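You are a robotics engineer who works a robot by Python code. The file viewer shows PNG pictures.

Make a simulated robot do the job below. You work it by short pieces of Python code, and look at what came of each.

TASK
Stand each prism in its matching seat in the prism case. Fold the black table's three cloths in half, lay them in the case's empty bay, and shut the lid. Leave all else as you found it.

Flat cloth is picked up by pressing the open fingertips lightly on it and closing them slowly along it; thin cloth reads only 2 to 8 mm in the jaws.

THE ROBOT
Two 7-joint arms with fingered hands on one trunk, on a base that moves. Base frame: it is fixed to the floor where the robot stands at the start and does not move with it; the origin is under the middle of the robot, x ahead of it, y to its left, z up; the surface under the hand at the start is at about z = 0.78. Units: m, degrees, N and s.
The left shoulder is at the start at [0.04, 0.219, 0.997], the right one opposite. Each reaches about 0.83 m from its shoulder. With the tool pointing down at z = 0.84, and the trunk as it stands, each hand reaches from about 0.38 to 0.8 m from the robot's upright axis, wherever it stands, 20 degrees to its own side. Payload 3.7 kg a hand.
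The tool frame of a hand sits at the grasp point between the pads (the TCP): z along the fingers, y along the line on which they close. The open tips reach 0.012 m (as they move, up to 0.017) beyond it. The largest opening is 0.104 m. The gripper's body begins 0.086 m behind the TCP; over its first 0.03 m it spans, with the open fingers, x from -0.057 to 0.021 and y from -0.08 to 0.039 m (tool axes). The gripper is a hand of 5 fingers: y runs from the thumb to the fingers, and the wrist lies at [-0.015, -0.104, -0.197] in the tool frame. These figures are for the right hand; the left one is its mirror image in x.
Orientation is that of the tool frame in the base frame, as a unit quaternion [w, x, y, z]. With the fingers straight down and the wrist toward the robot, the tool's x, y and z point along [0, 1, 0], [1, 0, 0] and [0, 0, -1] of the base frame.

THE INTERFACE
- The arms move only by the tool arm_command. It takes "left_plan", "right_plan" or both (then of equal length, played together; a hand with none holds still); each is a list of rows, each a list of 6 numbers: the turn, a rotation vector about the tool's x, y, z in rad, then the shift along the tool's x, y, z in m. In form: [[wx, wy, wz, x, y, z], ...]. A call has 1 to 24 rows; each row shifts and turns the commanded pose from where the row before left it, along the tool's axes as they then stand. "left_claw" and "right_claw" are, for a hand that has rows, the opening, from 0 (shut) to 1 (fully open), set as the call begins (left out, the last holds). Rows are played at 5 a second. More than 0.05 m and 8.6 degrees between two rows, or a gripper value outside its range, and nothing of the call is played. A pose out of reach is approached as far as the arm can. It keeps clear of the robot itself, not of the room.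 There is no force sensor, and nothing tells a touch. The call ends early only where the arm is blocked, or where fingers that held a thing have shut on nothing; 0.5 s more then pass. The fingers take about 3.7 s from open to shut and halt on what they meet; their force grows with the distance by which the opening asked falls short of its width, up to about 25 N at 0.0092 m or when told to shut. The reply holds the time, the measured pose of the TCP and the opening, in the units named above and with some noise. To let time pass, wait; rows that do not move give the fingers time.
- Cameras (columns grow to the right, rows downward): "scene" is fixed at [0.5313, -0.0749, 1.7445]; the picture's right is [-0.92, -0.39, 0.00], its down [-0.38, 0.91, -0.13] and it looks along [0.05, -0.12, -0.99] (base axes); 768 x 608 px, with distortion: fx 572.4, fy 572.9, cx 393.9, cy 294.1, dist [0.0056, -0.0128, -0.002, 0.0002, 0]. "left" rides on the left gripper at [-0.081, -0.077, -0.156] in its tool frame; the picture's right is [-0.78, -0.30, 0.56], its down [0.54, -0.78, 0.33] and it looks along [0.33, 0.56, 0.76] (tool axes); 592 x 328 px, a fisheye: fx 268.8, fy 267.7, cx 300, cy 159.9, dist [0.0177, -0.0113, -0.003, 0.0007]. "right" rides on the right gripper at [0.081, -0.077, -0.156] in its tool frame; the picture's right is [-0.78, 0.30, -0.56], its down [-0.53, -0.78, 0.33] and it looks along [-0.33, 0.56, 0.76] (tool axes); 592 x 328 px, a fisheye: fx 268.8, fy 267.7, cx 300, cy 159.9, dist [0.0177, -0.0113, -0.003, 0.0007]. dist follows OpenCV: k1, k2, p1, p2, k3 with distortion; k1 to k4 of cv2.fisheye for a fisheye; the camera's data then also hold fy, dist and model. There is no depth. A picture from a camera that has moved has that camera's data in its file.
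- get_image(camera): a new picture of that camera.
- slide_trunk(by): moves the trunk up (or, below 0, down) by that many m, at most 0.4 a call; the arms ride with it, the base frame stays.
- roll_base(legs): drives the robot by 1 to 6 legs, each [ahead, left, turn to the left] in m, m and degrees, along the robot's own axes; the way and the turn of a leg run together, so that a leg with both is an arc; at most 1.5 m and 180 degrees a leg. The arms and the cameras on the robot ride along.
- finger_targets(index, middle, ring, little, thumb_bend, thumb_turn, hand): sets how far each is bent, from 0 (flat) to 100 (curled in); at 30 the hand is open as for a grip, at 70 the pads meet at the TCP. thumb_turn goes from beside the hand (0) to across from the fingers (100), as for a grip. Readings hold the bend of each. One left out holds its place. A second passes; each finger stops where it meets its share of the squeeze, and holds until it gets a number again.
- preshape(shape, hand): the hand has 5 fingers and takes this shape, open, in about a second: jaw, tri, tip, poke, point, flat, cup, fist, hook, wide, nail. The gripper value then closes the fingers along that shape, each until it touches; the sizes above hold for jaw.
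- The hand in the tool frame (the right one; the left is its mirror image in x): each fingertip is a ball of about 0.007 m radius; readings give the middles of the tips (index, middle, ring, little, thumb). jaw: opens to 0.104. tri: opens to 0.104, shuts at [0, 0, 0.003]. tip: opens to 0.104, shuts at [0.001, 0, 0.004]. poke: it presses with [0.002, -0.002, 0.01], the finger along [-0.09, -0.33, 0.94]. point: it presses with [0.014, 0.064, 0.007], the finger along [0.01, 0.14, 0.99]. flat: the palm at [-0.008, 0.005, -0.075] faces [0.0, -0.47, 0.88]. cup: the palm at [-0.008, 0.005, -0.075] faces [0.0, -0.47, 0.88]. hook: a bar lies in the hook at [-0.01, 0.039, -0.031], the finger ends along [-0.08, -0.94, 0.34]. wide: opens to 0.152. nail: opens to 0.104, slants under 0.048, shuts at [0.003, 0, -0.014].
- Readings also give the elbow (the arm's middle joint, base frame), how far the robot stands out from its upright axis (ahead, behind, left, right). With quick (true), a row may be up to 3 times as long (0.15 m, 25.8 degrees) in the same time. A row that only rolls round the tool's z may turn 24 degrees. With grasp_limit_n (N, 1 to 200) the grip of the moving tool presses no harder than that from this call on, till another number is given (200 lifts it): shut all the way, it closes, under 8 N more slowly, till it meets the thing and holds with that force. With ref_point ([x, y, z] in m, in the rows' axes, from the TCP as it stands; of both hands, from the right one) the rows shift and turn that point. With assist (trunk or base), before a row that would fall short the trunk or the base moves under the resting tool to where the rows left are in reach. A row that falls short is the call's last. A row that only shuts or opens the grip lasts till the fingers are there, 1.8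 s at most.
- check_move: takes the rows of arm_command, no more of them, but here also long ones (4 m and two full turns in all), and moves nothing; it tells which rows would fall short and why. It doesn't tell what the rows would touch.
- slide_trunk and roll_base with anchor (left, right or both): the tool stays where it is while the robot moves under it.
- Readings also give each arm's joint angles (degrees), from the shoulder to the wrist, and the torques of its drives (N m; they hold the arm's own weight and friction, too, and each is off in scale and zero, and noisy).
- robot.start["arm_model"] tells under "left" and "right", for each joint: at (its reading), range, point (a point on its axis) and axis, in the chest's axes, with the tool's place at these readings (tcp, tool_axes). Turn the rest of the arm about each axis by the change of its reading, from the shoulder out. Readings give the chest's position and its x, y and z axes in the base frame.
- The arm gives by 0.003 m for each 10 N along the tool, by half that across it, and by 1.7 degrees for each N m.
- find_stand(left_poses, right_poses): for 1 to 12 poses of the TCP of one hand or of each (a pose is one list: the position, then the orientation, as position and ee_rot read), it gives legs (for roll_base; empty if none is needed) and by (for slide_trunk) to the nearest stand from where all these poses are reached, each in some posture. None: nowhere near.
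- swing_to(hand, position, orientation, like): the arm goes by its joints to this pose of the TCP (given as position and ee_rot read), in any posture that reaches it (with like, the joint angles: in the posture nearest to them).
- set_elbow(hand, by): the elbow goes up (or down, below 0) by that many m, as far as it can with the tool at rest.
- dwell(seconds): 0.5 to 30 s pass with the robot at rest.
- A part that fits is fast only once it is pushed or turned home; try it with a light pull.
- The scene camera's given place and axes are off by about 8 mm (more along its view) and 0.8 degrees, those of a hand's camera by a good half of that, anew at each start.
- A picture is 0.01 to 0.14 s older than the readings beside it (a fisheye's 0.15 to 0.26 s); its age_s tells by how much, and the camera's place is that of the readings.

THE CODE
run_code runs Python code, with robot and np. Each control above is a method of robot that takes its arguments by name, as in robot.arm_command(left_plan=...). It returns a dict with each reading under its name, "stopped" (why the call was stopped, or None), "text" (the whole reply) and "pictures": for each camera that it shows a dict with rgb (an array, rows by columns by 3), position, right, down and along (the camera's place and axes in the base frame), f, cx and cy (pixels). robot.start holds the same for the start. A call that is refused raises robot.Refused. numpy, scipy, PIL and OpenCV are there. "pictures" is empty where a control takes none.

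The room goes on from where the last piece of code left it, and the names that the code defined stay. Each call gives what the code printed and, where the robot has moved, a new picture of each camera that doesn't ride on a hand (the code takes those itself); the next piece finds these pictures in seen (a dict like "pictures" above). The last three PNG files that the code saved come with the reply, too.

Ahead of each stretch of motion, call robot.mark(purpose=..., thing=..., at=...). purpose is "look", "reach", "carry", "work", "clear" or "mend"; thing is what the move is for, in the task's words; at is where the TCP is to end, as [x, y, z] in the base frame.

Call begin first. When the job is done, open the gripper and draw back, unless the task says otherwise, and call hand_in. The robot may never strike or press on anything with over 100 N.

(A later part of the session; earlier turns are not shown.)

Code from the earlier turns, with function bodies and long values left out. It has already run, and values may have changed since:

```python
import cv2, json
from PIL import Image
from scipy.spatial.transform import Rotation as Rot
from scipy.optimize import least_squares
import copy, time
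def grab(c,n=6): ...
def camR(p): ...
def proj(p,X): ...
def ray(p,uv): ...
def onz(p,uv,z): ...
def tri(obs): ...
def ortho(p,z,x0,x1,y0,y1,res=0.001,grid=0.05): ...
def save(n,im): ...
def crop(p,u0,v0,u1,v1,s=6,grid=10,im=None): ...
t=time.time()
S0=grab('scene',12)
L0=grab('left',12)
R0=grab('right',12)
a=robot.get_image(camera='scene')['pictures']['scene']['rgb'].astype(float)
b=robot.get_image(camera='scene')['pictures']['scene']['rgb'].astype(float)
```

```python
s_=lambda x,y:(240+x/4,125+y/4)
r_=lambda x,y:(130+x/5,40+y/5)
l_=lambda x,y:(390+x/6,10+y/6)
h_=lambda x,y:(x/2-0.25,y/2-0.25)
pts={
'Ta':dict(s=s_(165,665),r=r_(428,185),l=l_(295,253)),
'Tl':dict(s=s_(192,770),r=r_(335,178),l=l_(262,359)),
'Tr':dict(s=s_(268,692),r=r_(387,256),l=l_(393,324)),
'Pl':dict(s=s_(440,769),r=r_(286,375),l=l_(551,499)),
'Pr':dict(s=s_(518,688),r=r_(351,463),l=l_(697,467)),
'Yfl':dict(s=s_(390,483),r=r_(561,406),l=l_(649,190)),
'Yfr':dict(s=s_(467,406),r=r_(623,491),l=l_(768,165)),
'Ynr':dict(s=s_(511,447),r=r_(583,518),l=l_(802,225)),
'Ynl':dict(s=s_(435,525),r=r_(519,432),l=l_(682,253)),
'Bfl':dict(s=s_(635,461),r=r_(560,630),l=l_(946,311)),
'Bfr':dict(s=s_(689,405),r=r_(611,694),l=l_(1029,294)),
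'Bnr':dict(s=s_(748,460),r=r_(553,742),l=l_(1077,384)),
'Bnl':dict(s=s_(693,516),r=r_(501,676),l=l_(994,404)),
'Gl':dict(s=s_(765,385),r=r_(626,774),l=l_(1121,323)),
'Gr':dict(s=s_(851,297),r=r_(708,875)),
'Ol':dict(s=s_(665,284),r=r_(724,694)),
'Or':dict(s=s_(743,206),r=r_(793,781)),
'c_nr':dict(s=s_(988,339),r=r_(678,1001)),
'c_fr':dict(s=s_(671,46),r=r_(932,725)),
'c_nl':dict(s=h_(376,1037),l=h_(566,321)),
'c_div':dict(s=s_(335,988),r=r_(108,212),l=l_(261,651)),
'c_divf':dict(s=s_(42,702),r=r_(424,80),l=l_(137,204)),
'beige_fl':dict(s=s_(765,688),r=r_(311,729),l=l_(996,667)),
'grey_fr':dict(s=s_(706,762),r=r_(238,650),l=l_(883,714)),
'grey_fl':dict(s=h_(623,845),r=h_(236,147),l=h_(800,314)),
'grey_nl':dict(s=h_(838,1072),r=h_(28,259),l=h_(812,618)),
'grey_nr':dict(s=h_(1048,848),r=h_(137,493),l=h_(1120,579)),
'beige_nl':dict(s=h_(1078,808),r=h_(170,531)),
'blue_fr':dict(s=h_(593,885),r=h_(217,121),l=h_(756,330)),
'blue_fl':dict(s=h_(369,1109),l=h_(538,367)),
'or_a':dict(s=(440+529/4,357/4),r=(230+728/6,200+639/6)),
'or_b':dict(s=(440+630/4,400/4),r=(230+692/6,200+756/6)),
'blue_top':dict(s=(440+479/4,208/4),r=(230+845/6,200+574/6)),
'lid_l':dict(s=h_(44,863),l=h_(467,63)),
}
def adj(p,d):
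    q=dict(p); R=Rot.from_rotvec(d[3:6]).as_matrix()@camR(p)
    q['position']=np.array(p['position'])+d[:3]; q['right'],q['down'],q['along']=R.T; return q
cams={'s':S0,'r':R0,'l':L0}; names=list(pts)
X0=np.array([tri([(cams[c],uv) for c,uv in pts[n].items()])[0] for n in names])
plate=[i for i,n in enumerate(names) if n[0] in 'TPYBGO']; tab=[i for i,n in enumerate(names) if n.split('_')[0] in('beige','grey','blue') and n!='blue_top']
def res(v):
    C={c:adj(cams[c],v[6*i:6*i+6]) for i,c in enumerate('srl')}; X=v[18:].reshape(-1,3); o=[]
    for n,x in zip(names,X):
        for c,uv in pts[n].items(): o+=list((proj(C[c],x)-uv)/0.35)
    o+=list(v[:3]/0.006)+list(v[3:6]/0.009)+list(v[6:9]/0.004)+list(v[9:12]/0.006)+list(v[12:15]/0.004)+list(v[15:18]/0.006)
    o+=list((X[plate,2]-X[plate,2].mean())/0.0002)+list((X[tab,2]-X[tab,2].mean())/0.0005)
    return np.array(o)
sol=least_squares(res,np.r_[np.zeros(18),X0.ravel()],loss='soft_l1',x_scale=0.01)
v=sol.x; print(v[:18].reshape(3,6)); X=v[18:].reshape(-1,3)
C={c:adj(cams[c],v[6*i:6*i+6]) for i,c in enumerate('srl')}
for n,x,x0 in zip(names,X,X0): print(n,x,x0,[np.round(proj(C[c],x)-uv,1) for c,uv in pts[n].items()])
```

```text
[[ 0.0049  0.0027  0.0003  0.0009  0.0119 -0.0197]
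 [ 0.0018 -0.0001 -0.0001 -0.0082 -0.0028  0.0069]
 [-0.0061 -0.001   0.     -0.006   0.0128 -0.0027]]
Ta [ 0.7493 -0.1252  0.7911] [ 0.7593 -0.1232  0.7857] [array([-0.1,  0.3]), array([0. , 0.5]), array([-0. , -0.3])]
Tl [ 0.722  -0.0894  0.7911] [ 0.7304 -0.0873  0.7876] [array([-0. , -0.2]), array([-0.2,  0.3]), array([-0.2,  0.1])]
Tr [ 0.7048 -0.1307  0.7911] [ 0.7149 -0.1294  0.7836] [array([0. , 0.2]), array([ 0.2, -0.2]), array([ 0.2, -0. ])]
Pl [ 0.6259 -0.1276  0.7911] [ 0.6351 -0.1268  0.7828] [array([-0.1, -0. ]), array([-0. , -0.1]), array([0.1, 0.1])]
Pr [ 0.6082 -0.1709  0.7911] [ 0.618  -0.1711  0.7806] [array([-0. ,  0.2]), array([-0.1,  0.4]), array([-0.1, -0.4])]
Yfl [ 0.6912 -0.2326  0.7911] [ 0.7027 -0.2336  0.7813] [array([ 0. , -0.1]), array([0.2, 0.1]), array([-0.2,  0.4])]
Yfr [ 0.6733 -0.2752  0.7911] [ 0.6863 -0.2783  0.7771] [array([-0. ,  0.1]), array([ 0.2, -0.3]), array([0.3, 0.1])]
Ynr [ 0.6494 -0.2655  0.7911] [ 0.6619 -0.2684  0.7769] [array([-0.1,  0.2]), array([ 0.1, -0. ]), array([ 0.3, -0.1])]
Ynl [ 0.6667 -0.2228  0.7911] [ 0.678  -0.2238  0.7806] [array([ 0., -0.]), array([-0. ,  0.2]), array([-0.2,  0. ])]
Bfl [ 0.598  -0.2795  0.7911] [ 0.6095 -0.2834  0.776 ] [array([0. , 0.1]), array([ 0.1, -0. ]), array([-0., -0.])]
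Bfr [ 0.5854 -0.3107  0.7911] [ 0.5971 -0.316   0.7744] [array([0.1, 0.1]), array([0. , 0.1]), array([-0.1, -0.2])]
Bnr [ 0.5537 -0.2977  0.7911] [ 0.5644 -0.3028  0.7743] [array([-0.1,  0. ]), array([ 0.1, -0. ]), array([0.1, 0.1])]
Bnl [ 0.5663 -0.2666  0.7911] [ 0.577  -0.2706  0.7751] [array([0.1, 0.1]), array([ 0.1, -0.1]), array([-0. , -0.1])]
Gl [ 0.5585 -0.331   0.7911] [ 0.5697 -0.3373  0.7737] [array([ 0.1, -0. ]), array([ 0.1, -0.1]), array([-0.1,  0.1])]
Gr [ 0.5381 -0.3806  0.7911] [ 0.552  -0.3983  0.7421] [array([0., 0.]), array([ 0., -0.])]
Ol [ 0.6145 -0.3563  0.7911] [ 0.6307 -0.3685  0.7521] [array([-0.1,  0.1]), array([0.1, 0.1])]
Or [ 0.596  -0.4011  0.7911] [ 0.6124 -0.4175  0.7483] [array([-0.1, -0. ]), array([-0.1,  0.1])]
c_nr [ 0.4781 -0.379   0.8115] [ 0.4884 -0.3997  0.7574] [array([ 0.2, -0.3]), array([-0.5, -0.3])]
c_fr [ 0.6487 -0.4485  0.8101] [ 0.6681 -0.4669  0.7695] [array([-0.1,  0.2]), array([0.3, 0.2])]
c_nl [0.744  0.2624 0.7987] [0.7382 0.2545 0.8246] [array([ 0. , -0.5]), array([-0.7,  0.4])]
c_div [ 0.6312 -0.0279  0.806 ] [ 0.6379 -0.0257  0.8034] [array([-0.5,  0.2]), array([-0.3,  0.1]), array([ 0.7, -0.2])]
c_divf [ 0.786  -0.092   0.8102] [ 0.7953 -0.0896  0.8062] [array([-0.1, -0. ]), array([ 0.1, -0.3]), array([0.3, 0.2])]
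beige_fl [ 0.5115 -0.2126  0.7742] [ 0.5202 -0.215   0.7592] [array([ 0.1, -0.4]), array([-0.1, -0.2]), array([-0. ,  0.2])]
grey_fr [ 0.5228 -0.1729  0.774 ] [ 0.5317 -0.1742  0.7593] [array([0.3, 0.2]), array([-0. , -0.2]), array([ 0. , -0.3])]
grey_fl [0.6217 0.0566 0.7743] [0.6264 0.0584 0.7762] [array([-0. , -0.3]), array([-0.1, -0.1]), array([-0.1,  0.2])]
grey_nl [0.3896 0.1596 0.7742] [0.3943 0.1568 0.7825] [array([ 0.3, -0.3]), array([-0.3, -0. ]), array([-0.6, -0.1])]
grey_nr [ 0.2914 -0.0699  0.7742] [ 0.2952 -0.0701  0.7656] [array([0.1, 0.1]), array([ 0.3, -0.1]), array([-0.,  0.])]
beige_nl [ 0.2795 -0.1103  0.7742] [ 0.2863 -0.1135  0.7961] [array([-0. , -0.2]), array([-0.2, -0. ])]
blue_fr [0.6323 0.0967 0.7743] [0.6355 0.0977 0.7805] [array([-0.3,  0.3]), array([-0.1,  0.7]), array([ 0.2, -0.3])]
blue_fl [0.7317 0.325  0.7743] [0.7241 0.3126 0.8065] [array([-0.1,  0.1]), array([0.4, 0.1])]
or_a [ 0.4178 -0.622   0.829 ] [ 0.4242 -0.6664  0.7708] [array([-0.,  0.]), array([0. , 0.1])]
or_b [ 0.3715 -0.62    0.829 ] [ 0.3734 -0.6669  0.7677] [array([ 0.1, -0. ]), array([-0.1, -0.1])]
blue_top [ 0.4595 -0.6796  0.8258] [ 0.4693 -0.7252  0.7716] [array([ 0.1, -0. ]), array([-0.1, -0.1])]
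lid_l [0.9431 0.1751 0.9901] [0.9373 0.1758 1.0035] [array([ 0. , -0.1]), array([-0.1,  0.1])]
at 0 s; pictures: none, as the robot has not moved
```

```python
from scipy.ndimage import map_coordinates, gaussian_filter1d
SC,RC0,LC0=C['s'],C['r'],C['l']
dS=v[:6].copy()
def Rz(a): 
    a=np.radians(a); return np.array([[np.cos(a),-np.sin(a),0],[np.sin(a),np.cos(a),0],[0,0,1]])
# shapes in local axes: x = toward the lid (v), y = to the left
def shape(n,a):
    def reg(k,r,ph): t=np.radians(ph)+np.arange(k)*2*np.pi/k; return np.c_[r*np.cos(t),r*np.sin(t)]
    if n=='red': return reg(3,a[0],0)
    if n=='green': return reg(5,a[0],0)
    if n=='purple': return reg(6,a[0],30)
    if n=='blue': return reg(48,a[0],0)
    if n=='teal': return reg(48,1,0)*[a[0],a[1]]
    if n=='brown': return np.array([[1,1],[-1,1],[-1,-1],[1,-1]])*a[0]
    if n=='yellow': return np.array([[1,1],[-1,1],[-1,-1],[1,-1]])*[a[0],a[1]]
    if n=='grey': return np.array([[a[0],0],[0,a[1]],[-a[0],0],[0,-a[1]]])
    if n=='pink': return np.array([[a[0],a[1]],[-a[0],a[2]],[-a[0],-a[2]],[a[0],-a[1]]])
    if n=='orange':
        t=np.linspace(-np.pi/2,np.pi/2,25); return np.c_[a[0]*np.cos(t)-a[0]/2,a[1]*np.sin(t)]
sz0=dict(red=[.026],blue=[.0195],yellow=[.013,.023],green=[.021],orange=[.025,.024],purple=[.022],pink=[.016,.012,.0235],teal=[.016,.023],brown=[.017],grey=[.017,.026])
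px0=dict(red=(292.3,302.3),blue=(322.7,271.3),yellow=(352.7,241.3),green=(382,211.3),orange=(411,182.5),purple=(323,332),pink=(353.5,301.5),teal=(383.2,270.2),brown=(412.9,240.1),grey=(442,210.3))
ZP=0.7911
def samples(poly,step=0.002,m=0.003):
    # returns (edge index, fraction)
    n=len(poly); o=[]
    for i in range(n):
        L=np.linalg.norm(poly[(i+1)%n]-poly[i])
        if L<0.006: o.append((i,0.5))
        else:
            k=max(2,int((L-2*m)/step)+1); o+=[(i,f) for f in np.linspace(m/L,1-m/L,k)]
    o=np.array(o); return o[:,0].astype(int),o[:,1]
def edge_search(img,uv,nr,w=2.5,sig=0.0):
    s=np.arange(-w-0.5,w+0.51,0.125)
    tg=np.c_[-nr[:,1],nr[:,0]]
    prof=0
    for o in(-0.7,0,0.7):
        q=uv[:,None]+s[None,:,None]*nr[:,None]+o*tg[:,None]
        prof=prof+np.stack([map_coordinates(img[...,k],[q[...,1],q[...,0]],order=3,prefilter=False,mode='nearest') for k in range(img.shape[2])],-1)/3
    g=np.linalg.norm(np.gradient(prof,0.125,axis=1),axis=2)
    g[:,:4]=0; g[:,-4:]=0
    gw=g*np.exp(-0.5*(s/(w*1.2))**2)
    i=gw.argmax(1); k=np.arange(len(uv))
    for it in range(8):
        i=np.clip(i+(g[k,i+1]>g[k,i])*1-(g[k,i-1]>g[k,i])*1,4,len(s)-5)
    a,b,c=g[k,i-1],g[k,i],g[k,i+1]
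    ok=(a>0)&(c>0)&(b>=a)&(b>=c)
    off=s[i]+0.125*np.where(ok,0.5*(a-c)/np.minimum(a-2*b+c,-1e-9),0)
    return off,np.where(ok,b,0),prof
def seat_pts(n,a,c,yaw,z,idx):
    P2=shape(n,a); i,f=idx; A=P2[i]; B=P2[(i+1)%len(P2)]; Q=A+(B-A)*f[:,None]; T=(B-A)/np.linalg.norm(B-A,axis=1,keepdims=True)
    R=Rz(yaw); return np.c_[Q,0*f]@R.T+[c[0],c[1],z], np.c_[T,0*f]@R.T
def meas(p,X,T,w=2.5,img=None):
    uv=proj(p,X); t=proj(p,X+T*1e-4)-uv; t/=np.linalg.norm(t,axis=1,keepdims=True); nr=np.c_[t[:,1],-t[:,0]]
    off,g,prof=edge_search(p['f32'] if img is None else img,uv,nr,w)
    H,W=p['rgb'].shape[:2]; g=g*((uv[:,0]>3)&(uv[:,0]<W-4)&(uv[:,1]>3)&(uv[:,1]<H-4))
    return uv+off[:,None]*nr,nr,g,prof
seat={}
for n in sz0:
    x=np.r_[onz(SC,px0[n],ZP)[0,:2],-22.2,sz0[n]]; idx=samples(shape(n,sz0[n]))
    for it in range(3):
        X,T=seat_pts(n,x[3:],x[:2],x[2],ZP,idx); m,nr,g,_=meas(SC,X,T,2.5)
        f=lambda x:np.r_[((proj(SC,seat_pts(n,x[3:],x[:2],x[2],ZP,idx)[0])-m)*nr).sum(1)*(g>10),(x[2]+22.2)*0.01]
        x=least_squares(f,x,loss='soft_l1',f_scale=0.3,x_scale=np.r_[1e-3,1e-3,1,[1e-3]*(len(x)-3)]).x
    seat[n]=x; print(n,x,np.std(f(x)).round(2),(Rz(22.2)@np.r_[x[:2],0])[:2])
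def drawpoly(o,p,X,u0,v0,s,col=(255,0,255),closed=True):
    uv=(proj(p,X)-[u0,v0])*s
    if np.abs(uv).max()<1e5: cv2.polylines(o,[np.round(uv*16).astype(np.int32)],closed,col,1,cv2.LINE_AA,4)
o=crop(SC,260,160,470,360,5)
for n,x in seat.items(): P2=shape(n,x[3:]); drawpoly(o,SC,np.c_[P2,0*P2[:,0]]@Rz(x[2]).T+[x[0],x[1],ZP],260,160,5)
save('a.png',o)
```

```text
red [  0.7254  -0.1156 -22.5839   0.0266] 0.07 [0.7153 0.167 ]
blue [  0.6979  -0.1824 -22.2003   0.0201] 0.09 [0.7151 0.0948]
yellow [  0.6705  -0.2493 -22.4731   0.0132   0.0234] 0.03 [0.7149 0.0226]
green [  0.6431  -0.316  -22.7055   0.0226] 0.08 [ 0.7148 -0.0495]
orange [  0.6168  -0.3832 -22.5987   0.0254   0.0244] 0.1 [ 0.7159 -0.1217]
purple [  0.6587  -0.0882 -22.6152   0.0226] 0.09 [0.6432 0.1672]
pink [  0.6312  -0.155  -22.4112   0.0152   0.012    0.0242] 0.07 [0.6429 0.0949]
teal [  0.6038  -0.2219 -22.708    0.0152   0.0241] 0.06 [0.6429 0.0227]
brown [  0.5763  -0.2887 -22.1323   0.0172] 0.06 [ 0.6427 -0.0495]
grey [  0.5488  -0.3555 -22.3513   0.0187   0.0273] 0.09 [ 0.6425 -0.1217]
at 0 s; pictures: a.png
```

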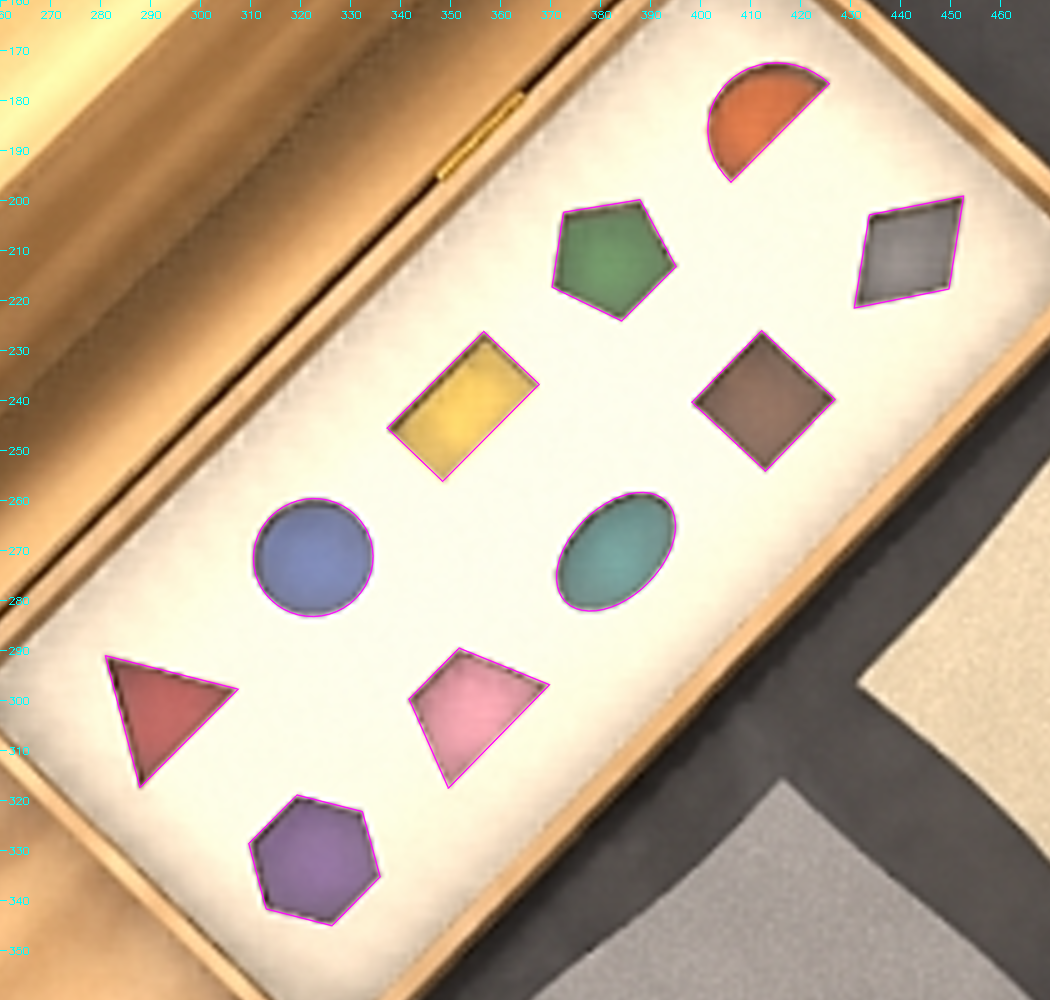

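```python
YAW=-22.33; ZT=0.7738
ROUND=('blue','teal','orange')
def prism_samples(n,a,R,t,h,cam,step=0.002,bottom=True):
    # list of (kind,i,f): kind 0 top edge, 1 bottom edge, 2 vertical
    P2=shape(n,a); N=len(P2); e=np.roll(P2,-1,0)-P2; L=np.linalg.norm(e,axis=1)
    nrm=np.c_[e[:,1],-e[:,0]]/L[:,None]; c=(cam-t)@R
    dv=c[:2]-(P2+e/2); cosv=(dv*nrm).sum(1)/np.linalg.norm(np.c_[dv,np.full(N,c[2]-h/2)],axis=1); vis=cosv>0
    i,f=samples(P2,step); o=[(0,a_,b_) for a_,b_ in zip(i,f) if not(0<cosv[a_]<0.04)]
    if bottom: o+=[(1,a_,b_) for a_,b_ in zip(i,f) if cosv[a_]>0.04]
    for j in range(N):
        sharp=(nrm[j]@nrm[j-1])<0.9
        if (vis[j]!=vis[j-1]) or (sharp and cosv[j]>0.05 and cosv[j-1]>0.05):
            o+=[(2,j,b_) for b_ in np.linspace(0.1,0.9,14)]
    o=np.array(o); return o[:,0].astype(int),o[:,1].astype(int),o[:,2]
def prism_pts(n,a,R,t,h,idx):
    P2=shape(n,a); k,i,f=idx; A=P2[i]; B=P2[(i+1)%len(P2)]
    Q=np.where((k==2)[:,None],A,A+(B-A)*f[:,None]); z=np.where(k==0,h,np.where(k==1,0,h*f))
    T=np.c_[(B-A)/np.linalg.norm(B-A,axis=1,keepdims=True),0*f]; T[k==2]=[0,0,1]
    return np.c_[Q,z]@R.T+t,T@R.T
def drawprism(o,p,n,a,R,t,h,u0,v0,s,col=(255,0,255)):
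    idx=prism_samples(n,a,R,t,h,p['position']); X,T=prism_pts(n,a,R,t,h,idx)
    for q in (proj(p,X)-[u0,v0])*s:
        if np.abs(q).max()<1e4: cv2.circle(o,tuple(np.round(q*16).astype(int)),16,col,-1,cv2.LINE_AA,4)
def shrink(n,a,d):
    a=np.array(a,float)
    k=dict(red=[2],green=[1/np.cos(np.pi/5)],purple=[1/np.cos(np.pi/6)],blue=[1],teal=[1,1],brown=[1],yellow=[1,1],grey=[1.21,1.77],pink=[1,0.68,1.48],orange=[2,1.05])[n]
    return a-d*np.array(k)
c1=lambda x,y:(440+x/4,y/4)
tops=dict(green=(c1(207,160),c1(208,203)),blue=(c1(479,208),c1(479,260)),orange=(c1(571,402),c1(561,425)),brown=(c1(146,519),c1(146,558)),teal=(c1(308,685),c1(343,676)),grey=(c1(797,627),c1(764,604)),pink=(c1(375,35),c1(408,33)))
pr={}
o=crop(SC,450,0,670,200,5)
for n,(a,b) in tops.items():
    A,B=onz(SC,[a,b],ZT+0.054); yaw=np.degrees(np.arctan2(*(B-A)[[1,0]]))
    x=np.r_[A[:2],yaw,0.054,0.0015]
    for it in range(6):
        g_=lambda x:(n,shrink(n,seat[n][3:],x[4]),Rz(x[2]),np.r_[x[:2],ZT],x[3])
        idx=prism_samples(*g_(x),SC['position']); X,T=prism_pts(*g_(x),idx); m,nr,g,_=meas(SC,X,T,2.5 if it<3 else 1.2)
        f=lambda x:np.r_[((proj(SC,prism_pts(*g_(x),idx)[0])-m)*nr).sum(1)*(g>6),(x[2]-yaw)*0.002]
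        x=least_squares(f,x,loss='cauchy',f_scale=0.3 if it>2 else 1,x_scale=[1e-3,1e-3,1,1e-3,1e-3]).x
    pr[n]=x; print(n,x,np.median(np.abs(f(x))).round(2)); drawprism(o,SC,*g_(x),450,0,5)
save('a.png',o)
```

```text
green [  0.5754  -0.652  113.6207   0.0593   0.0014] 0.1
blue [  0.4424  -0.653  104.796    0.0605  -0.0427] 0.0
orange [ 0.3956 -0.6077 88.0811  0.0586  0.0015] 0.11
brown [  0.543   -0.492  118.2688   0.0599   0.0016] 0.09
teal [   0.4558   -0.452  -139.3884    0.0579    0.0015] 0.1
grey [ 0.2752 -0.5504 -7.655   0.0576  0.0015] 0.11
pink [   0.5282   -0.7321 -166.3924    0.059     0.0014] 0.09
at 0 s; pictures: a.png
```

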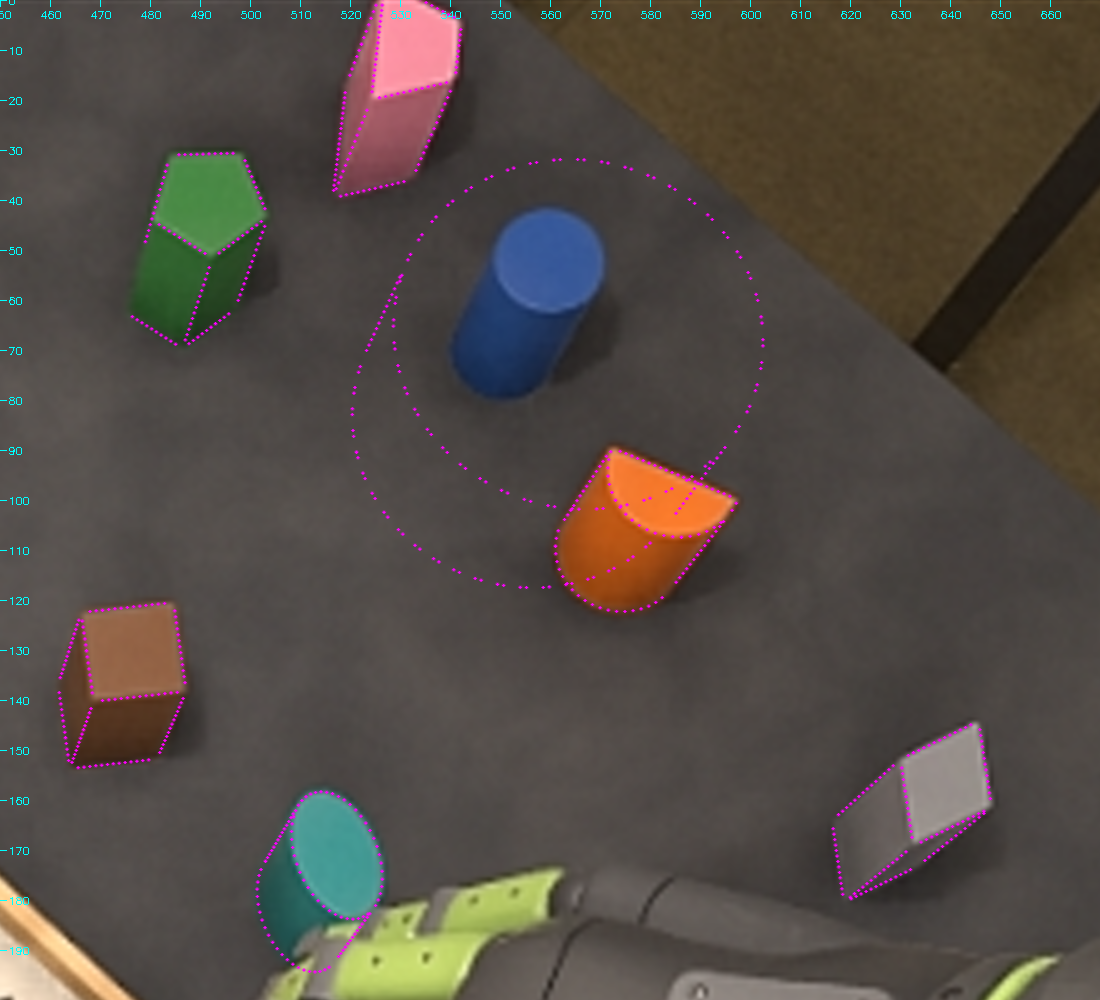

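```python
AM=robot.start['arm_model']
ST={k:v for k,v in robot.start.items() if k not in('pictures','text','arm_model')}
def rodr(a,t):
    K=np.array([[0,-a[2],a[1]],[a[2],0,-a[0]],[-a[1],a[0],0]]); return np.eye(3)+np.sin(t)*K+(1-np.cos(t))*K@K
for h in AM:
    AM[h]['ax']=np.array([np.array(a)/np.linalg.norm(a) for a in AM[h]['axis']]); AM[h]['pt']=np.array(AM[h]['point']); AM[h]['rg']=np.array(AM[h]['range'])
    U,_,Vt=np.linalg.svd(np.array(AM[h]['tool_axes']).T); AM[h]['R0']=U@Vt
def fk(h,q):
    m=AM[h]; R=np.eye(3); t=np.zeros(3); ps=[]; ax=[]
    for i in range(7):
        ps.append(R@m['pt'][i]+t); ax.append(R@m['ax'][i])
        r=rodr(m['ax'][i],np.radians(q[i]-m['at'][i])); t=t+R@(m['pt'][i]-r@m['pt'][i]); R=R@r
    return R@np.array(m['tcp'])+t,R@m['R0'],np.array(ps),np.array(ax)
def ik(h,p,R,q0,it=80,center=0.05):
    m=AM[h]; q=np.array(q0,float); lo,hi=m['rg'].T; mid=(lo+hi)/2; hr=(hi-lo)/2
    for k in range(it):
        x,Rr,ps,ax=fk(h,q); e=np.r_[p-x,0.3*Rot.from_matrix(R@Rr.T).as_rotvec()]
        J=np.r_[np.cross(ax,x-ps).T,0.3*ax.T]
        Jp=J.T@np.linalg.inv(J@J.T+1e-4*np.eye(6)); z=-((q-mid)/hr)**5*(center*4 if k<it-12 else 0)
        dq=Jp@e+(np.eye(7)-Jp@J)@z; dq*=min(1,0.3/np.abs(dq).max()); q=np.clip(q+np.degrees(dq),lo+1,hi-1)
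    x,Rr,ps,ax=fk(h,q); err=np.linalg.norm(np.r_[p-x,0.3*Rot.from_matrix(R@Rr.T).as_rotvec()])
    return q,err,np.min(np.minimum(q-lo,hi-q))
def Rtool(yaw,pitch=0,roll=0):
    # tool y points along yaw; pitch>0 tips the fingers forward (wrist lower, behind)
    return Rz(yaw)@np.array([[0,1,0],[1,0,0],[0,0,-1.]])@rodr([1,0,0],np.radians(-pitch))@rodr([0,1,0],np.radians(roll))
def tochest(p,R,base):
    B=Rz(base[2]); return B.T@(np.array(p)-[base[0],base[1],base[3]]),B.T@R
print(fk('right',AM['right']['at'])[2], Rtool(0,20))
for h in AM: ps=AM[h]['pt']; print(np.linalg.norm(ps[3]-ps[1]),np.linalg.norm(ps[5]-ps[3]))
def scan(h,p,base,yaws,pitch=0):
    out=[]; q0=ST[h+'_joint angles']; res={}
    for seq in([y for y in yaws if y>=0],[y for y in yaws if y<0][::-1]):
        q=q0
        for y in seq:
            q1,e,mg=ik(h,*tochest(p,Rtool(y,pitch),base),q,50); res[y]=(int(mg) if e<0.002 else -1)
            if e<0.01: q=q1
    return ' '.join(f'{res[y]:4d}' for y in yaws)
yaws=list(range(-180,181,20))
loc=dict(green=(.575,-.652),blue=(.46,-.68),orange=(.396,-.608),brown=(.543,-.492),teal=(.456,-.452),grey=(.275,-.55),pink=(.528,-.732),yellow=(.2,-.385),red=(.32,-.42))
t0=time.time()
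for base in[(0,0,0,0.9966),(0,0,0,1.15)]:
    print(base); print(' '*10,' '.join(f'{y:4d}' for y in yaws))
    for n,p in loc.items(): print(f'{n:10s}',scan('right',[*p,0.82],base,yaws))
    for n in['red','purple','pink','orange','grey']: print(f's_{n:8s}',scan('right',[*seat[n][:2],0.83],base,yaws))
print(time.time()-t0)
```

```text
[[ 0.0391 -0.1501  0.0007]
 [ 0.0391 -0.2186  0.0007]
 [ 0.0449 -0.2841  0.0695]
 [ 0.075  -0.4279  0.2372]
 [ 0.1538 -0.3883  0.2745]
 [ 0.3131 -0.2782  0.321 ]
 [ 0.346  -0.2783  0.277 ]] [[ 0.      0.9397  0.342 ]
 [ 1.      0.      0.    ]
 [ 0.      0.342  -0.9397]]
0.31784456893267815 0.29343968715904806
0.31784831287895804 0.29346914658955203
(0, 0, 0, 0.9966)
           -180 -160 -140 -120 -100  -80  -60  -40  -20    0   20   40   60   80  100  120  140  160  180
green        -1   -1   -1   -1   -1   -1   -1    1   -1   -1   -1   -1   -1   -1   -1   -1   -1   -1   -1
blue         -1   -1   -1   13   18   26   36   45   46   39   18   -1   -1   -1   -1   -1   -1   -1   -1
orange       -1   -1   -1    2    7   19   43   42   41   36   35   27   13   -1   -1   -1   -1   -1   -1
brown        -1   -1   -1   -1    5   10   16   21   25   22   12    1   -1   -1   -1   -1   -1   -1   -1
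teal         -1    1    3    7   12   18   25   31   32   38   45   33   19    9    1   -1   -1   -1   -1
grey          5   12   16   -1   -1    2   11   17   22   23   21   16   10    4   -1    5    4    4   -1
pink         -1   -1   -1   -1   -1   -1   -1   -1   -1   -1   -1   -1   -1   -1   -1   -1   -1   -1   -1
yellow       -1   -1   -1   -1   -1   -1   -1   -1   -1   -1   -1    7   13    9    5    1   -1   -1   11
red          -1   -1    2   11   15    8    3    2    5   10   18   26   24   20   21   20   15   12   11
s_red        -1   -1   -1   -1   -1   -1   -1   -1   -1   -1   -1   -1   -1   -1   -1   -1   -1   -1   -1
s_purple     -1   -1   -1   -1   -1   -1   -1   -1   -1   -1   -1   -1   -1   -1   -1   -1   -1   -1   -1
s_pink       -1   -1   -1   -1   -1   -1   -1   -1   -1   -1   -1   -1   -1   -1   -1   -1   -1   -1   -1
s_orange     -1   -1   -1   -1   -1   -1    1    6   10   10    3   -1   -1   -1   -1   -1   -1   -1   -1
s_grey       -1   -1   -1   -1   -1    1    6   12   16   20   18   10    2   -1   -1   -1   -1   -1   -1
(0, 0, 0, 1.15)
           -180 -160 -140 -120 -100  -80  -60  -40  -20    0   20   40   60   80  100  120  140  160  180
green        -1   -1   -1   -1   -1   -1   -1   -1   -1   -1   -1   -1   -1   -1   -1   -1   -1   -1   -1
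blue         -1   -1   -1   26   30   40   53   61   53   37   -1   -1   -1   -1   -1   -1   -1   -1   -1
orange        6   10   12   15   24   38   49   50   51   50   45   34   21   -1   -1   -1   -1   -1   -1
brown        -1   -1   -1   -1   -1   -1   -1   -1    2   -1   -1   -1   -1   -1   -1   -1   -1   -1   -1
teal         -1   -1   -1   -1   -1    2    6   10   15   43   51   52   38   27   17    9    4    3   -1
grey         -1    1   10   18   27   22   21   23   29   36   33   29   25   21   20   13    9    6   -1
pink         -1   -1   -1   -1   -1   -1   -1   -1   -1   -1   -1   -1   -1   -1   -1   -1   -1   -1   -1
yellow       -1   -1   -1   -1   -1   -1   -1   -1   -1    1    7   13   19   22   20   18   19   25   18
red          -1   -1   -1    4    5   13   10    9   12   17   24   29   33   37   19   11    7    5    5
s_red        -1   -1   -1   -1   -1   -1   -1   -1   -1   -1   -1   -1   -1   -1   -1   -1   -1   -1   -1
s_purple     -1   -1   -1   -1   -1   -1   -1   -1   -1   -1   -1   -1   -1   -1   -1   -1   -1   -1   -1
s_pink       -1   -1   -1   -1   -1   -1   -1   -1   -1   -1   -1   -1   -1   -1   -1   -1   -1   -1   -1
s_orange     -1   -1   -1   -1   -1   -1   -1   -1   -1   -1   -1   -1   -1   -1   -1   -1   -1   -1   -1
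s_grey       -1   -1   -1   -1   -1   -1   -1   -1    1    2    4   -1   -1   -1   -1   -1   -1   -1   -1
21.186846256256104
at 0 s; pictures: none, as the robot has not moved
```

```python
for h in AM:
    x,R,ps,ax=fk(h,np.zeros(7)); print(h,x); print(R); print(ps); print(ax)
```

```text
left [ 0.0046  0.2043 -0.8299]
[[-0.0001  0.7991 -0.6012]
 [ 1.     -0.0003 -0.0006]
 [-0.0006 -0.6012 -0.7991]]
[[ 0.0391  0.1512  0.0005]
 [ 0.0391  0.2197  0.0005]
 [ 0.0393  0.2196 -0.0947]
 [ 0.0595  0.2195 -0.3167]
 [ 0.0396  0.2195 -0.4104]
 [ 0.0398  0.2193 -0.6095]
 [ 0.0398  0.2194 -0.6645]]
[[ 0.     -1.      0.0005]
 [ 1.      0.      0.001 ]
 [-0.0009  0.0005  1.    ]
 [-0.     -1.      0.0005]
 [-0.0009  0.0005  1.    ]
 [ 0.     -1.      0.0006]
 [-0.0008  0.0006  1.    ]]
right [ 0.0046 -0.2041 -0.8296]
[[-0.0001  0.7993 -0.601 ]
 [ 1.     -0.0003 -0.0006]
 [-0.0007 -0.601  -0.7993]]
[[ 0.0391 -0.1501  0.0007]
 [ 0.0391 -0.2186  0.0007]
 [ 0.0392 -0.2186 -0.0945]
 [ 0.0595 -0.2188 -0.3165]
 [ 0.0395 -0.2188 -0.4102]
 [ 0.0397 -0.2189 -0.6093]
 [ 0.0398 -0.219  -0.6642]]
[[ 0.     -1.      0.0005]
 [-1.     -0.     -0.0009]
 [ 0.0009 -0.0006 -1.    ]
 [ 0.0001 -1.      0.0006]
 [ 0.001  -0.0006 -1.    ]
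 [ 0.0002 -1.      0.0007]
 [ 0.001  -0.0006 -1.    ]]
at 0 s; pictures: none, as the robot has not moved
```

```python
Z0={h:fk(h,np.zeros(7)) for h in AM}
e0=np.array([0.0202,0,-0.3172]); f0=np.array([-0.0202,0,-0.2928])
q4s=np.radians(np.linspace(8,144,300)); 
def Ry_(t): return np.array([[np.cos(t),0,np.sin(t)],[0,1,0],[-np.sin(t),0,np.cos(t)]])
d4=np.array([np.linalg.norm(e0+Ry_(-t)@f0) for t in q4s])
PSI=np.radians(np.arange(-180,180,6.))
def aik(h,p,R):
    s=1 if h=='left' else -1; x0,R0_,ps,_=Z0[h]; sh=ps[1]
    Rw=R@R0_.T; w=p-Rw@(x0-ps[5])-sh; d=np.linalg.norm(w)
    if d>d4[0] or d<d4[-1]: return None
    q4=np.interp(-d,-d4,q4s); R4=Ry_(-q4); w0=e0+R4@f0
    a=w0/np.linalg.norm(w0); b=e0-a*(a@e0); b/=np.linalg.norm(b); F0=np.c_[a,b,np.cross(a,b)]
    A=w/d; b1=np.array([0,0,-1.])+A*A[2]; b1/=np.linalg.norm(b1); c1_=np.cross(A,b1)
    B=np.cos(PSI)[:,None]*b1+np.sin(PSI)[:,None]*c1_; Cc=np.cross(A,B)
    Rs=np.stack([np.broadcast_to(A,B.shape),B,Cc],-1)@F0.T
    el=Rs@e0+sh
    # YXZ
    x=np.arcsin(-Rs[:,1,2]); y=np.arctan2(Rs[:,0,2],Rs[:,2,2]); z=np.arctan2(Rs[:,1,0],Rs[:,1,1])
    wrap=lambda t:(t+np.pi)%(2*np.pi)-np.pi
    S=[np.c_[-y,s*x,s*z],np.c_[wrap(-y+np.pi),wrap(s*(np.pi-x)),wrap(s*z+np.pi)]]
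    W=np.transpose(Rs@R4,(0,2,1))@Rw
    b_=np.arccos(np.clip(W[:,2,2],-1,1)); a_=np.arctan2(W[:,1,2],W[:,0,2]); c_=np.arctan2(W[:,2,1],-W[:,2,0])
    Wr=[np.c_[s*a_,-b_,s*c_],np.c_[wrap(s*a_+np.pi),b_,wrap(s*c_+np.pi)]]
    Q=np.degrees(np.array([[np.c_[S[i],np.full(len(PSI),q4),Wr[j]] for j in range(2)] for i in range(2)]))
    lo,hi=AM[h]['rg'].T; lo=lo.copy(); lo[3]=15; mg=np.minimum(Q-lo,hi-Q).min(-1)
    return Q,mg,el
def best(h,p,R,base,wr=0):
    r=aik(h,*tochest(p,R,base))
    if r is None: return -99,None
    Q,mg,el=r; s=1 if h=='left' else -1
    m=np.where((s*el[:,1]>0.16)[None],mg[:,wr],-50); i=np.unravel_index(m.argmax(),m.shape); return m[i],Q[i[0],wr][i[1]]
m,q=best('right',np.array([.456,-.452,.82]),Rtool(0),(0,0,0,.9966)); print(m,q,fk('right',q)[0])
def VW(V,W): return (Rz(YAW)@[V,W,0])[:2]
def toVW(p): return (Rz(-YAW)@np.r_[p[:2],0])[:2]
def scan(h,p,base,yaws,pitch=0,wr=0): return ' '.join(f'{int(max(-1,best(h,p,Rtool(y,pitch),base,wr)[0])):4d}' for y in yaws)
for V,W,hd,tz in[(0.08,-0.05,-22,1.1),(0.08,0.0,-40,1.1),(0.12,-0.05,-22,1.2)]:
    base=(*VW(V,W),hd,tz); print(V,W,base); print(' '*10,' '.join(f'{y:4d}' for y in yaws))
    for n,p in loc.items(): print(f'{n:10s}',scan('right',[*p,0.82],base,yaws))
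    for n in['red','purple','pink','orange','grey']: print(f's_{n:8s}',scan('right',[*seat[n][:2],0.83],base,yaws))
```

```text
37.9619219348853 [ 30.0585  86.7964 -24.059  106.0381  77.1992 -61.4208  19.804 ] [ 0.4558 -0.4518 -0.1763]
0.08 -0.05 (np.float64(0.055003845394709414), np.float64(-0.07664578913283433), -22, 1.1)
           -180 -160 -140 -120 -100  -80  -60  -40  -20    0   20   40   60   80  100  120  140  160  180
green        -1   -1   -1   -1   -1   16   31   34   30   15   -1   -1   -1   -1   -1   -1   -1   -1   -1
blue         -1   -1   -1   25   32   40   49   59   59   50   35    7   -1   -1   -1   -1   -1   -1   -1
orange       15   12   18   20   24   30   39   38   41   48   58   49   38   27   17    6    2    9   15
brown        -1   -1   -1   20   25   30   37   47   57   61   58   46   28   -1   -1   -1   -1   -1   -1
teal          1    1    8   16   22   27   31   33   32   36   42   51   50   40   31   22   15   10    1
grey          8   -1    0   12   17   13   10   10   14   20   28   37   45   37   29   23   20   16    8
pink         -1   -1   -1   -1   -1   16   28   28   19   -1   -1   -1   -1   -1   -1   -1   -1   -1   -1
yellow       18   14    9    3   -1   -1   -1   -1   -1   -1   -1   -1    5   11   16   19   20   20   18
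red          19   13    3   -1    6   13    7    3    3    7   13   20   28   36   40   33   27   24   19
s_red        -1   -1   -1   -1   -1   -1   -1   -1   -1   -1   -1   -1   -1   -1   -1   -1   -1   -1   -1
s_purple     -1   -1   -1   -1   -1   -1   -1   -1   -1   -1   -1   -1   -1   -1   -1   -1   -1   -1   -1
s_pink       -1   -1   -1   -1   -1   -1   -1   -1   -1   18   21   21   -1   -1   -1   -1   -1   -1   -1
s_orange     -1   -1   -1   -1   -1   21   30   38   43   46   46   36   11   -1   -1   -1   -1   -1   -1
s_grey       -1   -1   -1    7   20   26   31   38   47   50   55   55   50   36   15   -1   -1   -1   -1
0.08 0.0 (np.float64(0.07400087270308736), np.float64(-0.030395243693404725), -40, 1.1)
           -180 -160 -140 -120 -100  -80  -60  -40  -20    0   20   40   60   80  100  120  140  160  180
green        -1   -1   -1   -1   -1   -1   -1   -1   -1   -1   -1   -1   -1   -1   -1   -1   -1   -1   -1
blue         -1   -1   -1   -1   -1   22   31   30   20   -1   -1   -1   -1   -1   -1   -1   -1   -1   -1
orange       -1   -1   19   25   31   39   49   57   63   54   40   19   -1   -1   -1   -1   -1   -1   -1
brown        -1   -1   -1   -1   -1   22   30   36   40   39   24   -1   -1   -1   -1   -1   -1   -1   -1
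teal         -1   -1    6   20   26   30   37   47   50   55   55   51   37   16   -1   -1   -1   -1   -1
grey          0    7   15   21   24   30   27   28   32   40   49   47   37   30   22   17   12    3    0
pink         -1   -1   -1   -1   -1   -1   -1   -1   -1   -1   -1   -1   -1   -1   -1   -1   -1   -1   -1
yellow       21   14    4   -1    5    0   -1   -1   -1    1    8   15   23   29   34   31   27   25   21
red           9    0    3   10   20   25   20   17   19   23   30   39   48   39   33   27   22   17    9
s_red        -1   -1   -1   -1   -1   -1   -1   -1   -1   -1   -1   -1   -1   -1   -1   -1   -1   -1   -1
s_purple     -1   -1   -1   -1   -1   -1   -1   -1   -1   -1   -1   -1   -1   -1   -1   -1   -1   -1   -1
s_pink       -1   -1   -1   -1   -1   -1   -1   -1   -1   -1   -1   -1   -1   -1   -1   -1   -1   -1   -1
s_orange     -1   -1   -1   -1   -1   -1   -1   -1   20   21   11   -1   -1   -1   -1   -1   -1   -1   -1
s_grey       -1   -1   -1   -1   -1   -1   21   28   33   36   35   31   17   -1   -1   -1   -1   -1   -1
0.12 -0.05 (np.float64(0.09200428174625308), np.float64(-0.09184341097953669), -22, 1.2)
           -180 -160 -140 -120 -100  -80  -60  -40  -20    0   20   40   60   80  100  120  140  160  180
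green        -1   -1   -1   -1   -1   28   38   41   38   26   -1   -1   -1   -1   -1   -1   -1   -1   -1
blue         -1   -1   19   32   37   44   55   62   62   53   40   19   -1   -1   -1   -1   -1   -1   -1
orange       13    6   14   22   28   34   38   38   41   47   56   56   46   35   28   20   10   18   13
brown        -1   -1    9   23   28   33   39   48   54   58   62   51   36   14   -1   -1   -1   -1   -1
teal          7   -1    1   10   19   26   31   32   32   35   41   49   59   49   39   31   24   17    7
grey         11    1    0    9   20   15   13   14   17   23   30   38   45   44   41   32   28   21   11
pink         -1   -1   -1   -1    4   28   35   36   28    7   -1   -1   -1   -1   -1   -1   -1   -1   -1
yellow       19   16   12    8    3   -1   -1   -1   -1   -1    0    5   10   14   18   20   22   21   19
red          25   19   10    3    3   14   10    7    7   10   15   22   29   35   41   42   33   30   25
s_red        -1   -1   -1   -1   -1   -1   -1   -1   -1   -1   -1   -1   -1   -1   -1   -1   -1   -1   -1
s_purple     -1   -1   -1   -1   -1   -1   -1   -1   -1   -1   -1   -1   -1   -1   -1   -1   -1   -1   -1
s_pink       -1   -1   -1   -1   -1   -1   -1   -1   -1   19   23   23   19   -1   -1   -1   -1   -1   -1
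s_orange     -1   -1   -1   -1   -1   24   32   39   45   48   49   44   26   -1   -1   -1   -1   -1   -1
s_grey       -1   -1   -1   17   22   26   30   37   47   48   52   57   53   44   28    5   -1   -1   -1
at 0 s; pictures: none, as the robot has not moved
```

```python
def orthoVW(p,z,V0,V1,W0,W1,res=0.001,grid=0.05):
    q=dict(p); R=Rz(-YAW)
    for k in['position','right','down','along']: q[k]=R@p[k]
    return ortho(q,z,V0,V1,W0,W1,res,grid)
save('a.png',orthoVW(SC,ZT,0.0,1.1,-0.65,0.7,0.001,0.05))
Y=onz(SC,[(440+811/4,1064/4),(440+841/4,1100/4),(440+886/4,1040/4)],ZT+0.059); print(Y,np.linalg.norm(Y[0]-Y[1]),np.linalg.norm(Y[2]-Y[1]),np.degrees(np.arctan2(*(Y[2]-Y[1])[[1,0]])))
print(onz(RC0,[(230+220/6,200+698/6),(230+305/6,200+727/6)],ZT+0.059),onz(RC0,[(230+220/6,200+698/6)],ZT))
```

```text
[[ 0.2116 -0.3767  0.8328]
 [ 0.1956 -0.3672  0.8328]
 [ 0.1863 -0.3973  0.8328]] 0.018661060710932424 0.031595222515087625 -107.16076410256831
[[ 0.3427 -0.4263  0.8328]
 [ 0.3426 -0.4573  0.8328]] [[ 0.3426 -0.4588  0.7738]]
at 0 s; pictures: a.png
```

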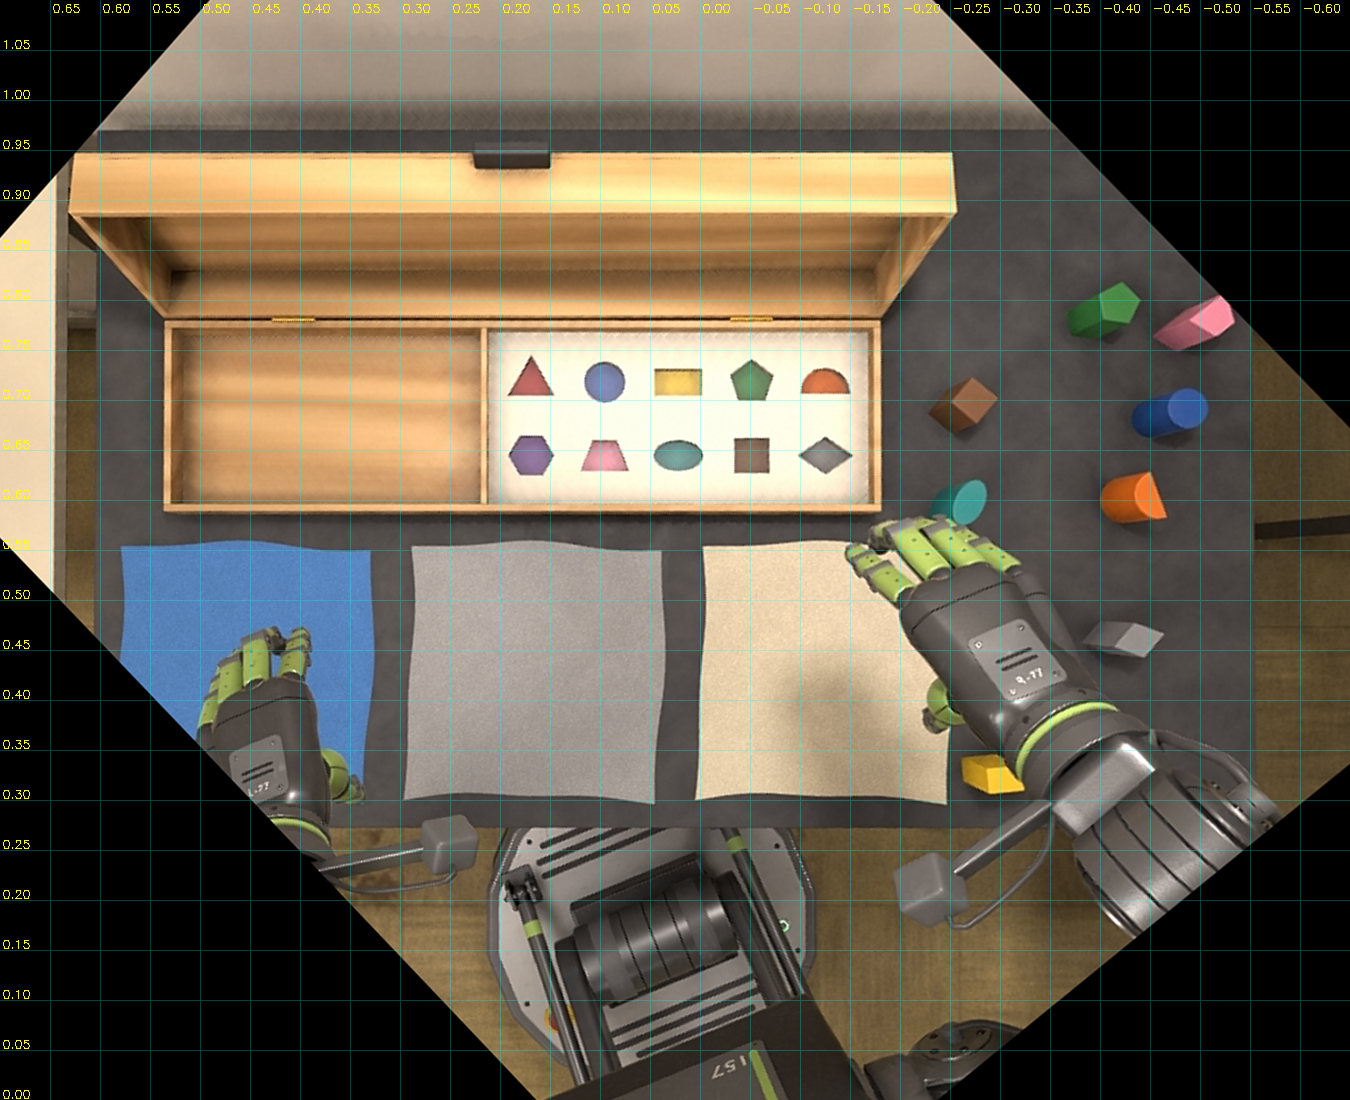

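```python
loc.update(yellow=(.203,-.389),red=(.33,-.44),purple=(.30,-.50))
opts=dict(green=[(-30.4,-22.3),(41.6,-22.3),(-30.4,49.7)],blue=[(-20,-22),(0,0),(-40,-22)],brown=[(28.3,-22.3),(-61.7,-22.3)],teal=[(40.6,-22.3)],grey=[(26.8,12.2),(-42.2,-56.8)],
 orange=[(88,-22.3)],pink=[(-76.4,67.7),(-166.4,-22.3)],yellow=[(163,-22.3),(-17,-22.3),(73,67.7)],red=[(40,-22.3),(0,-22.3),(40,37.7)],purple=[(30,-22.3),(30,37.7)])
def evalstand(base,h='right',show=False):
    o={}
    for n,ol in opts.items():
        o[n]=max((min(best(h,[*loc[n],0.82],Rtool(a),base)[0],best(h,[*seat[n][:2],0.83],Rtool(b),base)[0]),a,b) for a,b in ol)
    return o
t0=time.time(); R_=[]
for V in(0.0,0.1):
  for W in(-0.2,-0.1,-0.05,0,0.05,0.1):
    for hd in(-22,0,20,40):
      for tz in(1.0,1.12):
        o=evalstand((*VW(V,W),hd,tz)); R_.append((sum(min(max(x[0],-5),15) for x in o.values()),V,W,hd,tz,{k:int(x[0]) for k,x in o.items()}))
for V in(0,0.1):
    for r in sorted([r for r in R_ if r[1]==V],key=lambda r:-r[0])[:8]: print(r)
print(time.time()-t0)
```

```text
(150, 0.0, -0.05, 40, 1.12, {'green': 41, 'blue': 43, 'brown': 24, 'teal': 23, 'grey': 19, 'orange': 17, 'pink': 35, 'yellow': 20, 'red': 18, 'purple': 18})
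(np.float64(148.07763036653185), 0.0, -0.05, 20, 1.12, {'green': 45, 'blue': 45, 'brown': 36, 'teal': 37, 'grey': 22, 'orange': 21, 'pink': 35, 'yellow': 13, 'red': 24, 'purple': 24})
(np.float64(146.49749360488377), 0.0, -0.1, 40, 1.12, {'green': 42, 'blue': 44, 'brown': 27, 'teal': 25, 'grey': 18, 'orange': 23, 'pink': 46, 'yellow': 11, 'red': 21, 'purple': 19})
(np.float64(146.2993467942332), 0.0, -0.1, 20, 1.12, {'green': 50, 'blue': 46, 'brown': 40, 'teal': 40, 'grey': 24, 'orange': 27, 'pink': 43, 'yellow': 11, 'red': 18, 'purple': 21})
(np.float64(143.89600232954615), 0.0, -0.05, 20, 1.0, {'green': 49, 'blue': 43, 'brown': 31, 'teal': 32, 'grey': 18, 'orange': 14, 'pink': 39, 'yellow': 9, 'red': 17, 'purple': 18})
(np.float64(142.17976568584604), 0.0, -0.1, 20, 1.0, {'green': 53, 'blue': 45, 'brown': 32, 'teal': 34, 'grey': 18, 'orange': 20, 'pink': 47, 'yellow': 7, 'red': 14, 'purple': 18})
(np.float64(142.0619238574982), 0.0, 0, 20, 1.0, {'green': 41, 'blue': 40, 'brown': 30, 'teal': 33, 'grey': 19, 'orange': 7, 'pink': 28, 'yellow': 17, 'red': 15, 'purple': 17})
(np.float64(140.0123591696339), 0.0, 0, 20, 1.12, {'green': 36, 'blue': 45, 'brown': 33, 'teal': 34, 'grey': 23, 'orange': 5, 'pink': 22, 'yellow': 20, 'red': 21, 'purple': 21})
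(150, 0.1, 0.05, 0, 1.12, {'green': 53, 'blue': 47, 'brown': 24, 'teal': 29, 'grey': 23, 'orange': 20, 'pink': 43, 'yellow': 15, 'red': 24, 'purple': 24})
(np.float64(146.0187025599109), 0.1, 0.05, 0, 1.0, {'green': 51, 'blue': 47, 'brown': 21, 'teal': 26, 'grey': 16, 'orange': 14, 'pink': 46, 'yellow': 11, 'red': 18, 'purple': 16})
(np.float64(143.88271295784247), 0.1, 0.05, 20, 1.12, {'green': 42, 'blue': 34, 'brown': 10, 'teal': 13, 'grey': 16, 'orange': 20, 'pink': 38, 'yellow': 21, 'red': 16, 'purple': 14})
(np.float64(143.14592106454745), 0.1, 0, 20, 1.12, {'green': 42, 'blue': 38, 'brown': 12, 'teal': 18, 'grey': 14, 'orange': 25, 'pink': 41, 'yellow': 11, 'red': 17, 'purple': 15})
(np.float64(142.39242677964418), 0.1, 0, 0, 1.12, {'green': 60, 'blue': 48, 'brown': 27, 'teal': 34, 'grey': 23, 'orange': 26, 'pink': 52, 'yellow': 7, 'red': 17, 'purple': 23})
(np.float64(141.48946862861152), 0.1, 0.1, 0, 1.12, {'green': 42, 'blue': 43, 'brown': 22, 'teal': 25, 'grey': 25, 'orange': 6, 'pink': 30, 'yellow': 25, 'red': 24, 'purple': 23})
(np.float64(140.0818868593813), 0.1, 0.1, 0, 1.0, {'green': 47, 'blue': 40, 'brown': 19, 'teal': 22, 'grey': 21, 'orange': 5, 'pink': 35, 'yellow': 21, 'red': 17, 'purple': 17})
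(np.float64(137.93588772261836), 0.1, 0.05, -22, 1.0, {'green': 31, 'blue': 32, 'brown': 41, 'teal': 40, 'grey': 43, 'orange': 3, 'pink': 14, 'yellow': 17, 'red': 18, 'purple': 29})
1.0903701782226562
at 0 s; pictures: none, as the robot has not moved
```

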